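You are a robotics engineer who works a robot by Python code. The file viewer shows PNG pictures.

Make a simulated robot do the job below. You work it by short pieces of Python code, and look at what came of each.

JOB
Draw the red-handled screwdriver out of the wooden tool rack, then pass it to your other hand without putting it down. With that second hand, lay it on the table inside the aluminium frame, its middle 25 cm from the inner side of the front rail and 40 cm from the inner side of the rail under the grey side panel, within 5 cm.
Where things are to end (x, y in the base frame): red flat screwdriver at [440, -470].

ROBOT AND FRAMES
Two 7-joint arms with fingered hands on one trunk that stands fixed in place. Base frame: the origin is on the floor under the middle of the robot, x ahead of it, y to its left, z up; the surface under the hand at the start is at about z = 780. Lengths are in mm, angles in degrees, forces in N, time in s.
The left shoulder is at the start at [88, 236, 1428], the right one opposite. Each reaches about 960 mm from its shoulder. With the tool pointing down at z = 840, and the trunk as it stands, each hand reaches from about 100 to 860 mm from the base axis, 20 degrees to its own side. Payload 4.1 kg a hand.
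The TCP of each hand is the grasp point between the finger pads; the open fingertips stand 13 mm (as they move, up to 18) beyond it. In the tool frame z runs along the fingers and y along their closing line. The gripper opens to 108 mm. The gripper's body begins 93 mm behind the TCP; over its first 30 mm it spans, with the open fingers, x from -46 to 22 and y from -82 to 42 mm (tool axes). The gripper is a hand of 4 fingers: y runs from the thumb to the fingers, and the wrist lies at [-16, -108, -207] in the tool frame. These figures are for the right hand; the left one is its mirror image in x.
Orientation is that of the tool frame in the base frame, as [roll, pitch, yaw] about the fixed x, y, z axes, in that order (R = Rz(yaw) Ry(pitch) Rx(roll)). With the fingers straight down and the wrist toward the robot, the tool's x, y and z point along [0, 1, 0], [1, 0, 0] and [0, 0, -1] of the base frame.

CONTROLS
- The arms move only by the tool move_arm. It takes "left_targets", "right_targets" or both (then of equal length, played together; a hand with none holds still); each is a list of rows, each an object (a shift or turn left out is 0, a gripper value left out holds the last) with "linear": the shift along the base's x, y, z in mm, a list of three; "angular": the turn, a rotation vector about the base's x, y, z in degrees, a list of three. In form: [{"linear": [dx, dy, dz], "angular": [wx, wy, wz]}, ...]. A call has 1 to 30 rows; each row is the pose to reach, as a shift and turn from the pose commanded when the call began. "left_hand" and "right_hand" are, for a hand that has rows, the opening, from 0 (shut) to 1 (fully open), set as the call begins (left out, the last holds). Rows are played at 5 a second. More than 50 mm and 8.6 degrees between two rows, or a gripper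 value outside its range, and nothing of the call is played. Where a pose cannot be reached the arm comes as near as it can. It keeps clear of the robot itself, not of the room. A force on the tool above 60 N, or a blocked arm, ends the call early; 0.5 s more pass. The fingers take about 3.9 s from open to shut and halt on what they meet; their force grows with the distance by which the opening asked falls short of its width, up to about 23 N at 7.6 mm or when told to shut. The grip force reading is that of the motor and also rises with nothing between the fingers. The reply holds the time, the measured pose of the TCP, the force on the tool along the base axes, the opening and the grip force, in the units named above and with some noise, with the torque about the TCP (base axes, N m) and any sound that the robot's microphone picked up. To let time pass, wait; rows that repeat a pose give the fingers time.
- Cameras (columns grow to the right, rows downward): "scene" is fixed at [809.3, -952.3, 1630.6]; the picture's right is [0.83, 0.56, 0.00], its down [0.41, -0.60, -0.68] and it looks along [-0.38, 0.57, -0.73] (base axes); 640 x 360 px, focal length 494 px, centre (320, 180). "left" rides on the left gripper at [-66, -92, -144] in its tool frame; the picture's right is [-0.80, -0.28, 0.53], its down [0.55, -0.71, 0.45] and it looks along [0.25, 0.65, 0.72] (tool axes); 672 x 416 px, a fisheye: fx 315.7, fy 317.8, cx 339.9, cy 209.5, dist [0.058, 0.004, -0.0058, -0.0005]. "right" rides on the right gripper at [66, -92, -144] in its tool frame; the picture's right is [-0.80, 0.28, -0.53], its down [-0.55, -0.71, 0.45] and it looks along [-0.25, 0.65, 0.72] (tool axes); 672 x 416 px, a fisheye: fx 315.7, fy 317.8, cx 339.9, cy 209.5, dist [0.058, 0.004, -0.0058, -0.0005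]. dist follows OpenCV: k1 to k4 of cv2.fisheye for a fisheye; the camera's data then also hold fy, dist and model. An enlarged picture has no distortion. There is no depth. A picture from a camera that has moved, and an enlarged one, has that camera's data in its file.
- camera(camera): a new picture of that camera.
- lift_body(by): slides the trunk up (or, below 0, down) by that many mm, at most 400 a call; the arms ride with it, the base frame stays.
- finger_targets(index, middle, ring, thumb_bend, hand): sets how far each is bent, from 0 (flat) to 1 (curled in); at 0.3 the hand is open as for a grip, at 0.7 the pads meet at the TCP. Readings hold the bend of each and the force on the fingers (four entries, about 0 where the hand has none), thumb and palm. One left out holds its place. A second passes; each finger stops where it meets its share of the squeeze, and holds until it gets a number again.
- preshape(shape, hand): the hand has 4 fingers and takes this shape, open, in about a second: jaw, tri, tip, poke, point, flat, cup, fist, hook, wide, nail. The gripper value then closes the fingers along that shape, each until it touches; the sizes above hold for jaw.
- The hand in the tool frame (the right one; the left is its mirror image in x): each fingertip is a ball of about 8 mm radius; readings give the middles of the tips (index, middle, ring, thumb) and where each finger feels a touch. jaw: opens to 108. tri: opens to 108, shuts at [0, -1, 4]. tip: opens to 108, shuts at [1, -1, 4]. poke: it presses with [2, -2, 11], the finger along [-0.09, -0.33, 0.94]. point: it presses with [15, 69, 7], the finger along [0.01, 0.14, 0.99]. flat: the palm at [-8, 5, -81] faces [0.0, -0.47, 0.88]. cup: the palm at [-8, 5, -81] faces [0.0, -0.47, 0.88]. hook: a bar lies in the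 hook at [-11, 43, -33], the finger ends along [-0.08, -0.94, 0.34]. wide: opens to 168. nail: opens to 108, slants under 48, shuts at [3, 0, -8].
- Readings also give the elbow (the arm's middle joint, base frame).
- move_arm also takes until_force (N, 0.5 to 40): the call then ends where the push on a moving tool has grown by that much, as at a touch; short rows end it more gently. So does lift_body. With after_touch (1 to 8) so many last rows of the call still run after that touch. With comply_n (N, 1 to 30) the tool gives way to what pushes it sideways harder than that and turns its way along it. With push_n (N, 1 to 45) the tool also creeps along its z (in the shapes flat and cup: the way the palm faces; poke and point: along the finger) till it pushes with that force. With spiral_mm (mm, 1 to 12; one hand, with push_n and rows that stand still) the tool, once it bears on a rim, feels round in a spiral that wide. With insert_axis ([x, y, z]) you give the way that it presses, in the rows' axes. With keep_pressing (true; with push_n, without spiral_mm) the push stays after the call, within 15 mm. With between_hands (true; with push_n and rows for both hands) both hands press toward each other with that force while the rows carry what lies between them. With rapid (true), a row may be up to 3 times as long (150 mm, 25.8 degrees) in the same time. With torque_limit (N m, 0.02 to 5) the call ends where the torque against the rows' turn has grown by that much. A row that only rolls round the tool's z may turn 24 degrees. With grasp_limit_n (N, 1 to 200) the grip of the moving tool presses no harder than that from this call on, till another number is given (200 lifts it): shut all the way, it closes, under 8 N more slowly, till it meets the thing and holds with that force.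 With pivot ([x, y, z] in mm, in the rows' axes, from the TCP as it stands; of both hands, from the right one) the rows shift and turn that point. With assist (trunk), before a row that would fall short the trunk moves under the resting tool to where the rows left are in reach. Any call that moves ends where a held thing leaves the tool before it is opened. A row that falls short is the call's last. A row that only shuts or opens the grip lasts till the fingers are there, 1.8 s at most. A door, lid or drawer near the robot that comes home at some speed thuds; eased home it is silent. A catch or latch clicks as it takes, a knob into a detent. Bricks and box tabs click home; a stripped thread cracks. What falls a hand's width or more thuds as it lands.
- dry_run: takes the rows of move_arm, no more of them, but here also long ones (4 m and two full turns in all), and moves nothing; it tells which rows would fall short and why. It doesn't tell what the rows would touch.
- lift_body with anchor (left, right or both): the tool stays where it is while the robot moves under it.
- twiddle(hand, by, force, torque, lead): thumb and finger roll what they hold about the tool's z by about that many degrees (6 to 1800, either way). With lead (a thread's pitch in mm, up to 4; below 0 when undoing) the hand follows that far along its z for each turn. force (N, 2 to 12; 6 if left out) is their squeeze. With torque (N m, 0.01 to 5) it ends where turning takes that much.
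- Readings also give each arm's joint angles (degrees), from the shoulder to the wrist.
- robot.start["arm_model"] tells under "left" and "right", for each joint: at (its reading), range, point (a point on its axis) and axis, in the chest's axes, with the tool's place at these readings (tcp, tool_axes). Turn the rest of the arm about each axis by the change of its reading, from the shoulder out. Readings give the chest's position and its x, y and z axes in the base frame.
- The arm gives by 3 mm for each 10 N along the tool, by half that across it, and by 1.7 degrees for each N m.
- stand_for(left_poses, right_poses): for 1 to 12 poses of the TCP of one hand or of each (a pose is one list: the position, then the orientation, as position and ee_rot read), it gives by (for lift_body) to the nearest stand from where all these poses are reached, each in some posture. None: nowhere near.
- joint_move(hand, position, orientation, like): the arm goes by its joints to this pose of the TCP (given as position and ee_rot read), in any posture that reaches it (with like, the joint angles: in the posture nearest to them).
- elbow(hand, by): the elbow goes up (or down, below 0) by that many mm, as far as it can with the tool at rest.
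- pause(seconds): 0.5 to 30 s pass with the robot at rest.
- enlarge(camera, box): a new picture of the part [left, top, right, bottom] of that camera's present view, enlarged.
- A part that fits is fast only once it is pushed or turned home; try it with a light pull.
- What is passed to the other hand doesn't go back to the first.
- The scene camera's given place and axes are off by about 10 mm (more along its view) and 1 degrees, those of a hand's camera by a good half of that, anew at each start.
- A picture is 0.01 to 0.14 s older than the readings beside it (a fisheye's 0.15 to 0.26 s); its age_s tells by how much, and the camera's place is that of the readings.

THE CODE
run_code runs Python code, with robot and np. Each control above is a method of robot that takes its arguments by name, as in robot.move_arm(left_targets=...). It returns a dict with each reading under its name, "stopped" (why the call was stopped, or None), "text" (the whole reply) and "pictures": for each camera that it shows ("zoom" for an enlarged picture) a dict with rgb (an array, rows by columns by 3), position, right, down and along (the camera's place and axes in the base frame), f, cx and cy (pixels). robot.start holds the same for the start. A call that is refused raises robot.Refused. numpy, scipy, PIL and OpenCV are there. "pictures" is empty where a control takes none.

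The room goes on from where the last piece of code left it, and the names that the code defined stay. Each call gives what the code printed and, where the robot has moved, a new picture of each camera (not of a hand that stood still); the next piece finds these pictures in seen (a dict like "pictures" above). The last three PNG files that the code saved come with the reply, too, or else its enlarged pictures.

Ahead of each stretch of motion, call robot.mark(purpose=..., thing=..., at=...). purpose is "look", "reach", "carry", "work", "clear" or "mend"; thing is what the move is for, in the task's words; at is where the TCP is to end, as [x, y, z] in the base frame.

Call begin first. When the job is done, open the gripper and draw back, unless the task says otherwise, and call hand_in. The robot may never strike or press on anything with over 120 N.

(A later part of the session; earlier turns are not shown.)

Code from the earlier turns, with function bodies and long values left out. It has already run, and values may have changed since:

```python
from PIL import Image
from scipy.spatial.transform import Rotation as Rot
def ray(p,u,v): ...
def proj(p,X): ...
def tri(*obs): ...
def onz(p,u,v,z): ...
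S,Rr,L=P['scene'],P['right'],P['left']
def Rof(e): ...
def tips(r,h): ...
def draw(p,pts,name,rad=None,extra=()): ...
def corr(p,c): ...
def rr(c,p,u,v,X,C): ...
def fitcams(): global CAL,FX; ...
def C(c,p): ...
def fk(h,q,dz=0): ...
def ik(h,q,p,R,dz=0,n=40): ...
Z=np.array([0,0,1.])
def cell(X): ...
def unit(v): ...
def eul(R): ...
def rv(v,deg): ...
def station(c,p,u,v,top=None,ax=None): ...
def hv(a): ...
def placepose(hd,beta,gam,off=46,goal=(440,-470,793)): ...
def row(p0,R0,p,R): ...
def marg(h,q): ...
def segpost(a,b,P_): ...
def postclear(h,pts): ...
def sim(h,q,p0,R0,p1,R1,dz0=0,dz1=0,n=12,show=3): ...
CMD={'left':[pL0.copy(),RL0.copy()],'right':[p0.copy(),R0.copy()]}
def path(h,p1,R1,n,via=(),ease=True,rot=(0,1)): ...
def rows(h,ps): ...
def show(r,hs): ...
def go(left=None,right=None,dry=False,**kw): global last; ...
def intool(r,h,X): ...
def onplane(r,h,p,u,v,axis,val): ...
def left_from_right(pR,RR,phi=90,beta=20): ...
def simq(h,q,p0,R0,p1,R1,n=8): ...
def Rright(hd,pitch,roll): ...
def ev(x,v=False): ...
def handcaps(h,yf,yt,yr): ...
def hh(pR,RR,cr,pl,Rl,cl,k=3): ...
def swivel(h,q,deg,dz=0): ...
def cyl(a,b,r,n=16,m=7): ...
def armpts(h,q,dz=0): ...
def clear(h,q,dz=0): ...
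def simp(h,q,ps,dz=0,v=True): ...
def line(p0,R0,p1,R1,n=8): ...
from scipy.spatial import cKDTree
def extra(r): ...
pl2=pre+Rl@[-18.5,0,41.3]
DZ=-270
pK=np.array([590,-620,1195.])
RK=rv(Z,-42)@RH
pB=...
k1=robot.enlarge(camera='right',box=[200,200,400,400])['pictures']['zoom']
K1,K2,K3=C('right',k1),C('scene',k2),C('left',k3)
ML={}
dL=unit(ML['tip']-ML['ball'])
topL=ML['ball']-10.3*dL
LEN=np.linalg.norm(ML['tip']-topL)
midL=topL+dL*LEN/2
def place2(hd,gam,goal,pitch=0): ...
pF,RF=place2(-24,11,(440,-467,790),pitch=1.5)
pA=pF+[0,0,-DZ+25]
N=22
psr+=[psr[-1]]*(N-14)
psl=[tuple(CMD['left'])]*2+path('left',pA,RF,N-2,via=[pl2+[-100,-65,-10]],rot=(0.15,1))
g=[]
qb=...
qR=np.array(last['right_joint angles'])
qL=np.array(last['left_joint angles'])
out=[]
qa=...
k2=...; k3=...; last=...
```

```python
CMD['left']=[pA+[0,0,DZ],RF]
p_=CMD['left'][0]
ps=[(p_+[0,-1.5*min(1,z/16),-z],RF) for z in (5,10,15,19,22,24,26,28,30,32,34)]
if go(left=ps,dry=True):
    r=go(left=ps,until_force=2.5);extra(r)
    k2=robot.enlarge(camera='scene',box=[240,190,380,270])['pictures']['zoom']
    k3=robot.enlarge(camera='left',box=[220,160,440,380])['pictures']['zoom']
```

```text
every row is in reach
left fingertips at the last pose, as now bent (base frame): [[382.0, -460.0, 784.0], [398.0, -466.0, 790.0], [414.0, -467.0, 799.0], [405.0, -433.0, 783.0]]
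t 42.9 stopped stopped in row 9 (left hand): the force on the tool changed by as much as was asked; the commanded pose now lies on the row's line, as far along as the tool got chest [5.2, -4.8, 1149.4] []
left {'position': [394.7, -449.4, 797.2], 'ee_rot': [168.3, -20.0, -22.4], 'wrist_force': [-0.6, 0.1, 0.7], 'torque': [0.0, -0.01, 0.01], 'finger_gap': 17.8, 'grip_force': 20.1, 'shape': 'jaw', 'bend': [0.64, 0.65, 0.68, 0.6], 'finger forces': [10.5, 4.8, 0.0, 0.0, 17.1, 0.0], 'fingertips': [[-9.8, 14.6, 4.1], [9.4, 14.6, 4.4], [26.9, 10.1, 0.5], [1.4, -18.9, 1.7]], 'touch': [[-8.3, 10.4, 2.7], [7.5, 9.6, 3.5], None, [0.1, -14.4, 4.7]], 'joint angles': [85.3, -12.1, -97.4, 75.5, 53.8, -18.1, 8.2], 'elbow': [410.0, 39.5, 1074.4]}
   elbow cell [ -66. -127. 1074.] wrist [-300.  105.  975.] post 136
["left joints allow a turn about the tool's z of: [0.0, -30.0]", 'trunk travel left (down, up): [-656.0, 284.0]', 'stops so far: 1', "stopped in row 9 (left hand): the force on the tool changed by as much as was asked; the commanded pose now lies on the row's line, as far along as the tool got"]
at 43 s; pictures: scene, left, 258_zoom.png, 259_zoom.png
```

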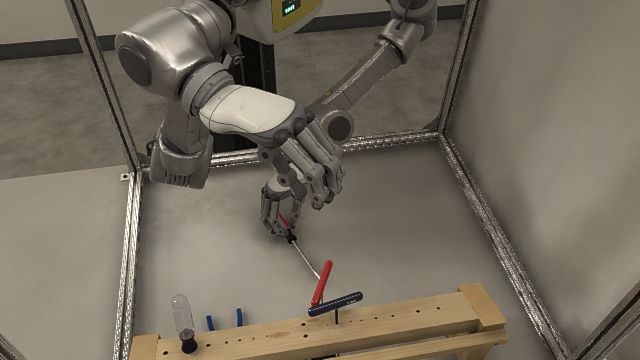

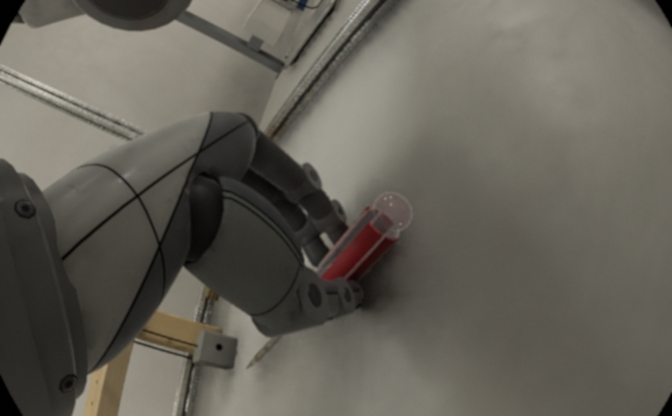

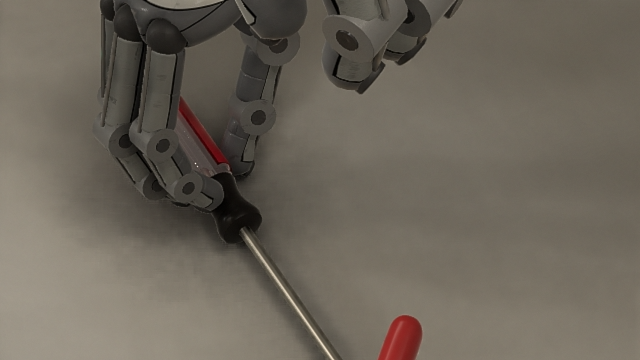

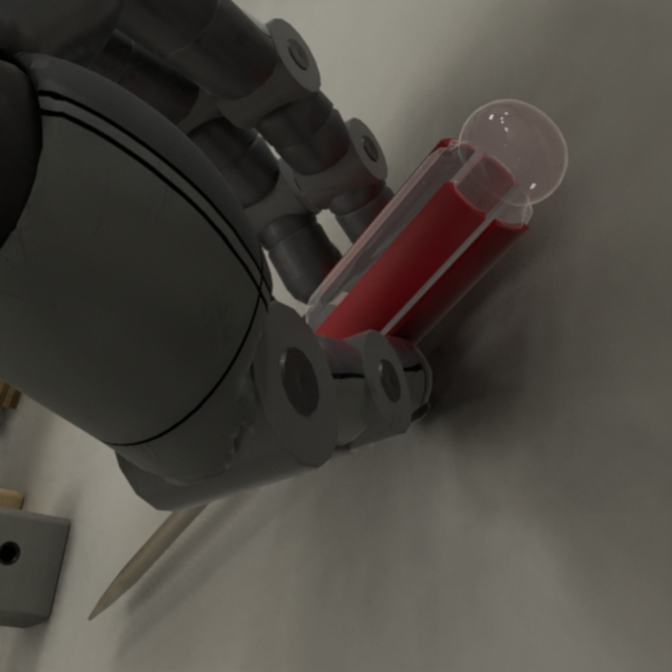

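```python
robot.mark(purpose='clear',thing='red-handled screwdriver',at=[380,-400,930])
r=robot.move_arm(left_targets=[dict(linear=[0,0,0])]*3,left_hand=0.33);last=r;show(r,['left']);extra(r)
k2=robot.enlarge(camera='scene',box=[230,190,390,290])['pictures']['zoom']
k3=robot.enlarge(camera='left',box=[220,160,440,380])['pictures']['zoom']
```

```text
t 45.0 stopped None chest [3.4, -2.7, 1149.6] []
left {'position': [394.8, -448.1, 799.4], 'ee_rot': [168.2, -20.0, -22.4], 'wrist_force': [-1.1, 1.0, 5.3], 'mean force': [-0.63, -0.44, 2.69], 'torque': [0.16, -0.03, 0.05], 'finger_gap': 35.5, 'grip_force': 0.1, 'shape': 'jaw', 'bend': [0.57, 0.57, 0.57, 0.57], 'finger forces': [0.1, 0.0, 0.1, 0.0, 5.2, 0.0], 'fingertips': [[-9.6, 26.0, 3.4], [10.4, 24.7, 4.6], [26.7, 25.9, 0.5], [1.9, -27.6, 4.0]], 'touch': [None, None, None, [-0.5, -31.8, 13.1]], 'joint angles': [85.5, -12.0, -97.3, 75.8, 53.8, -18.3, 8.3], 'elbow': [411.9, 39.0, 1077.5]}
   elbow cell [ -65. -125. 1078.] wrist [-301.  104.  977.] post 136
["left joints allow a turn about the tool's z of: [0.0, -30.0]", 'trunk travel left (down, up): [-656.0, 284.0]', 'stops so far: 1']
at 45 s; pictures: scene, left, 262_zoom.png, 263_zoom.png
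```

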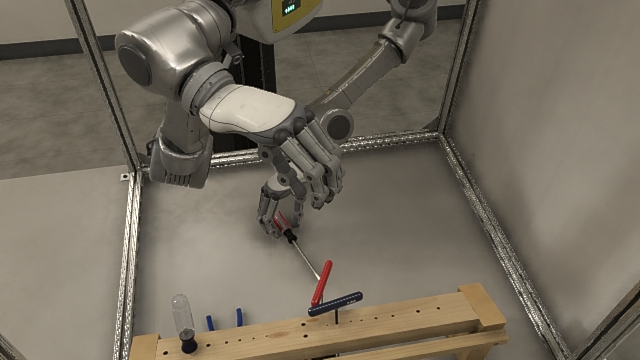

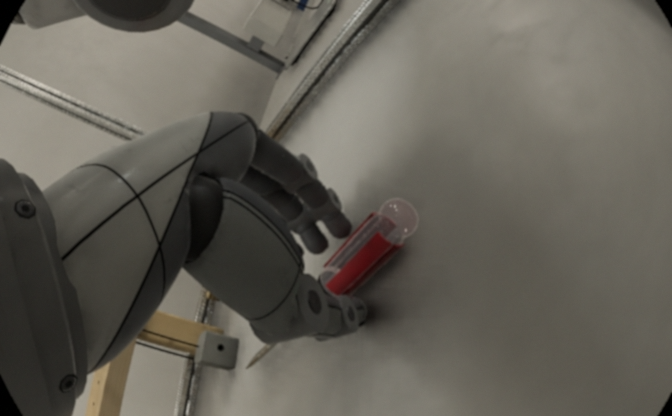

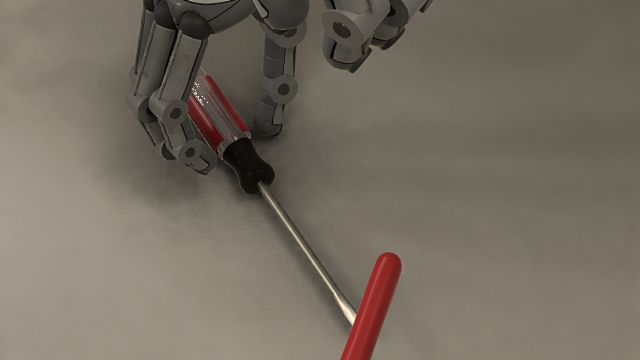

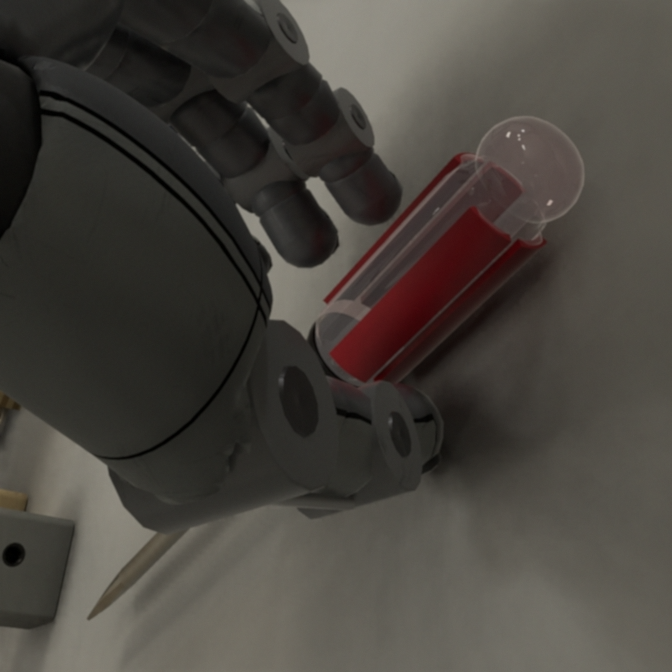

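```python
CMD['left']=[np.array([395,-449,797.]),RF]
pU=np.array([385,-430,935.])
ps=path('left',pU,RF,8,via=[[395,-449,870]])
simp('left',np.array(last['left_joint angles']),ps,dz=DZ)
if go(left=ps,dry=True):
    robot.mark(purpose='clear',thing='red-handled screwdriver',at=pU.tolist())
    r=go(left=ps,left_hand=0.8);extra(r)
    k2=robot.enlarge(camera='scene',box=[230,190,390,290])['pictures']['zoom']
    k3=robot.enlarge(camera='left',box=[270,196,490,416])['pictures']['zoom']
```

```text
left [ 99.  -3. -89.  90.  61. -25.  13.] err 0.2 post gap [61, 57, 53, 49, 47, 44, 42, 41] zmin 854 zmax 1253 elbow [ -34. -124. 1177.]
every row is in reach
left fingertips at the last pose, as now bent (base frame): [[367.0, -450.0, 933.0], [384.0, -456.0, 939.0], [397.0, -462.0, 949.0], [400.0, -407.0, 926.0]]
t 47.2 stopped None chest [3.8, -4.2, 1146.5] []
left {'position': [384.1, -429.3, 932.5], 'ee_rot': [168.1, -20.1, -22.2], 'wrist_force': [0.7, 0.8, -0.1], 'torque': [0.01, 0.0, 0.0], 'finger_gap': 88.4, 'grip_force': 0.1, 'shape': 'jaw', 'bend': [0.38, 0.38, 0.38, 0.37], 'finger forces': [0.1, 0.0, 0.0, 0.0, 0.0, 0.1], 'fingertips': [[-8.4, 49.5, 5.4], [9.2, 51.0, 4.5], [26.9, 52.0, 0.1], [6.1, -50.9, 2.5]], 'joint angles': [100.9, -2.4, -90.4, 91.2, 58.8, -22.6, 17.1], 'elbow': [434.7, 63.7, 1189.3]}
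   elbow cell [ -31. -127. 1189.] wrist [-294.   83. 1111.] post 114
["left joints allow a turn about the tool's z of: [0.0, -60.0]", 'trunk travel left (down, up): [-656.0, 284.0]', 'stops so far: 1']
at 47 s; pictures: scene, left, 267_zoom.png, 268_zoom.png
```

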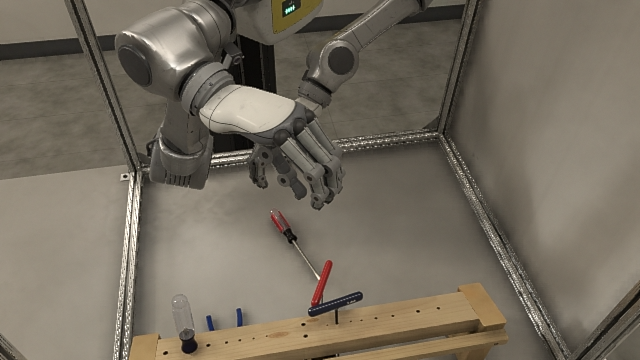

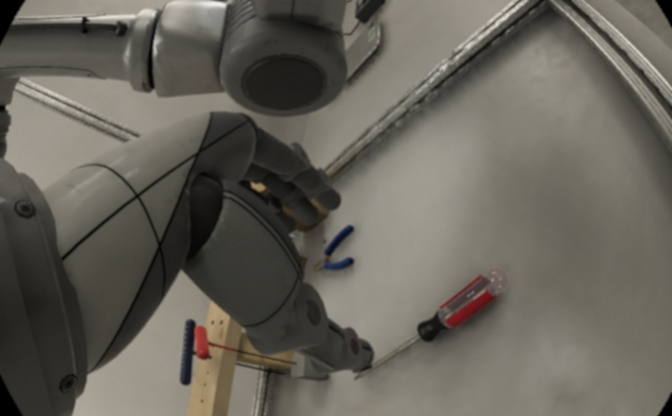

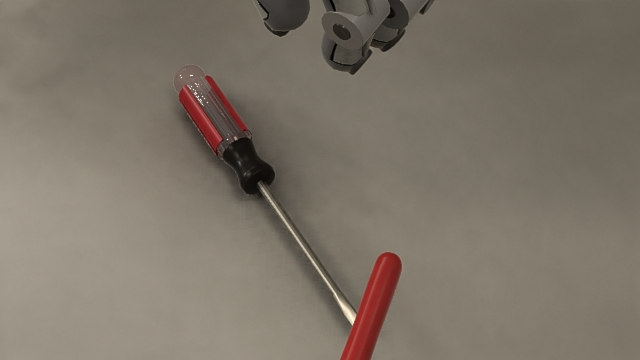

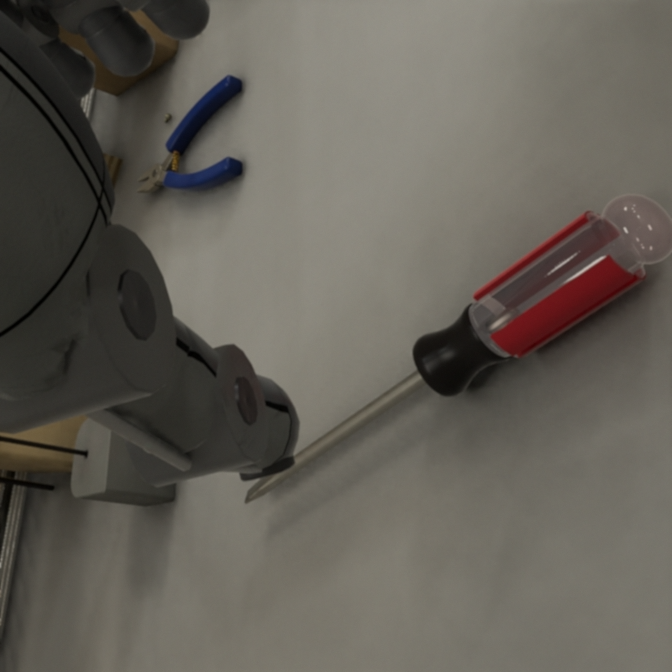

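```python
K2,K3=C('scene',k2),C('left',k3)
b,e=tri((K2,190,80),(K3,638,229));bu,e2=tri((K2,257,177),(K3,446,363));d=unit(bu-b);mid=b+d*(104.5-10.3)
print(b,e,bu,e2,'middle',mid.round(1),'rails (side, front)',cell(mid),'off',np.linalg.norm(mid[:2]-[440,-470]).round(1))
now=robot.camera(camera='scene')['pictures']['scene']['rgb']
Image.fromarray(np.vstack([S['rgb'][150:],now[150:]])).resize((1280,840),Image.LANCZOS).save('cmp.png')
```

```text
[ 355.7 -428.5  795.2] [1.4, 1.4] [ 429.3 -462.8  793.3] [0.6, 0.6] middle [ 441.1 -468.3  793. ] rails (side, front) [-399.  257.  793.] off 2.0
at 47 s; pictures: cmp.png
```

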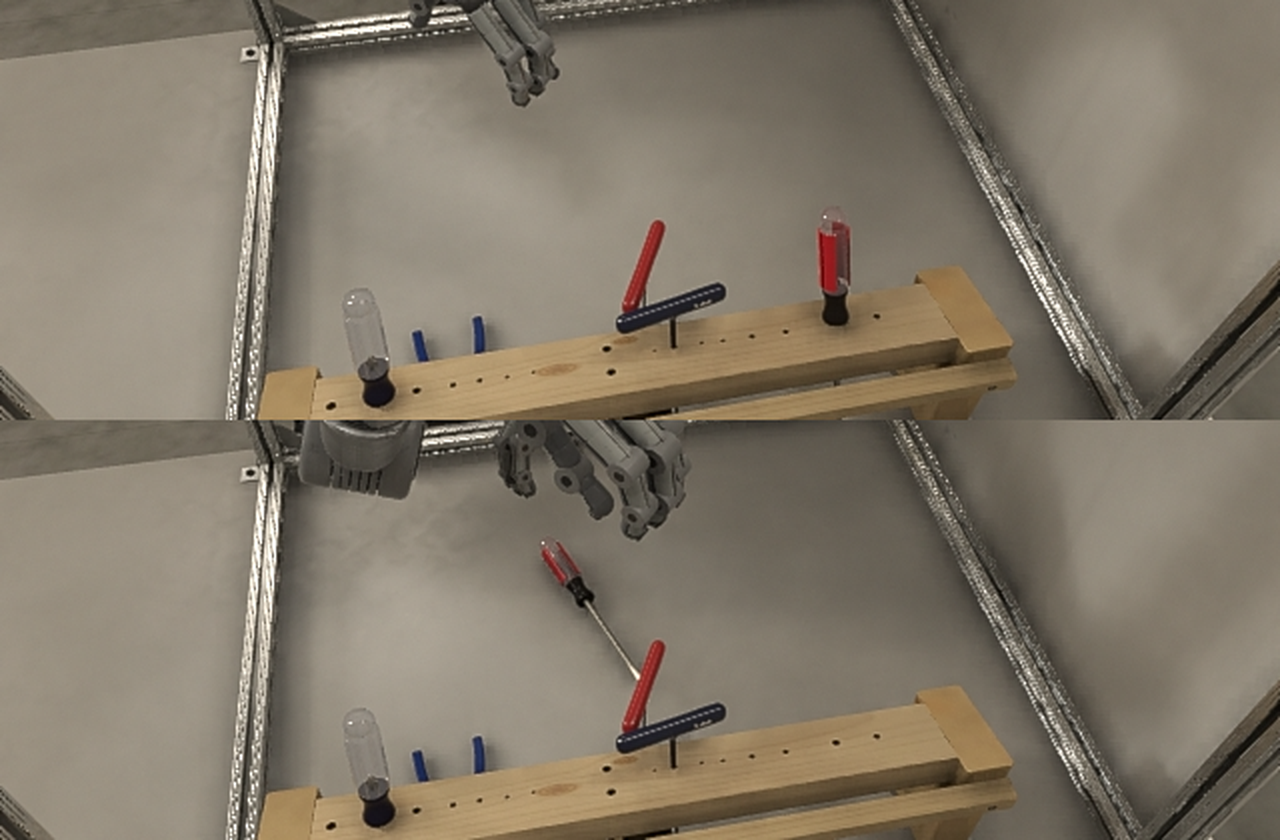

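Request:
hand_in()

```text
Handed in.
```

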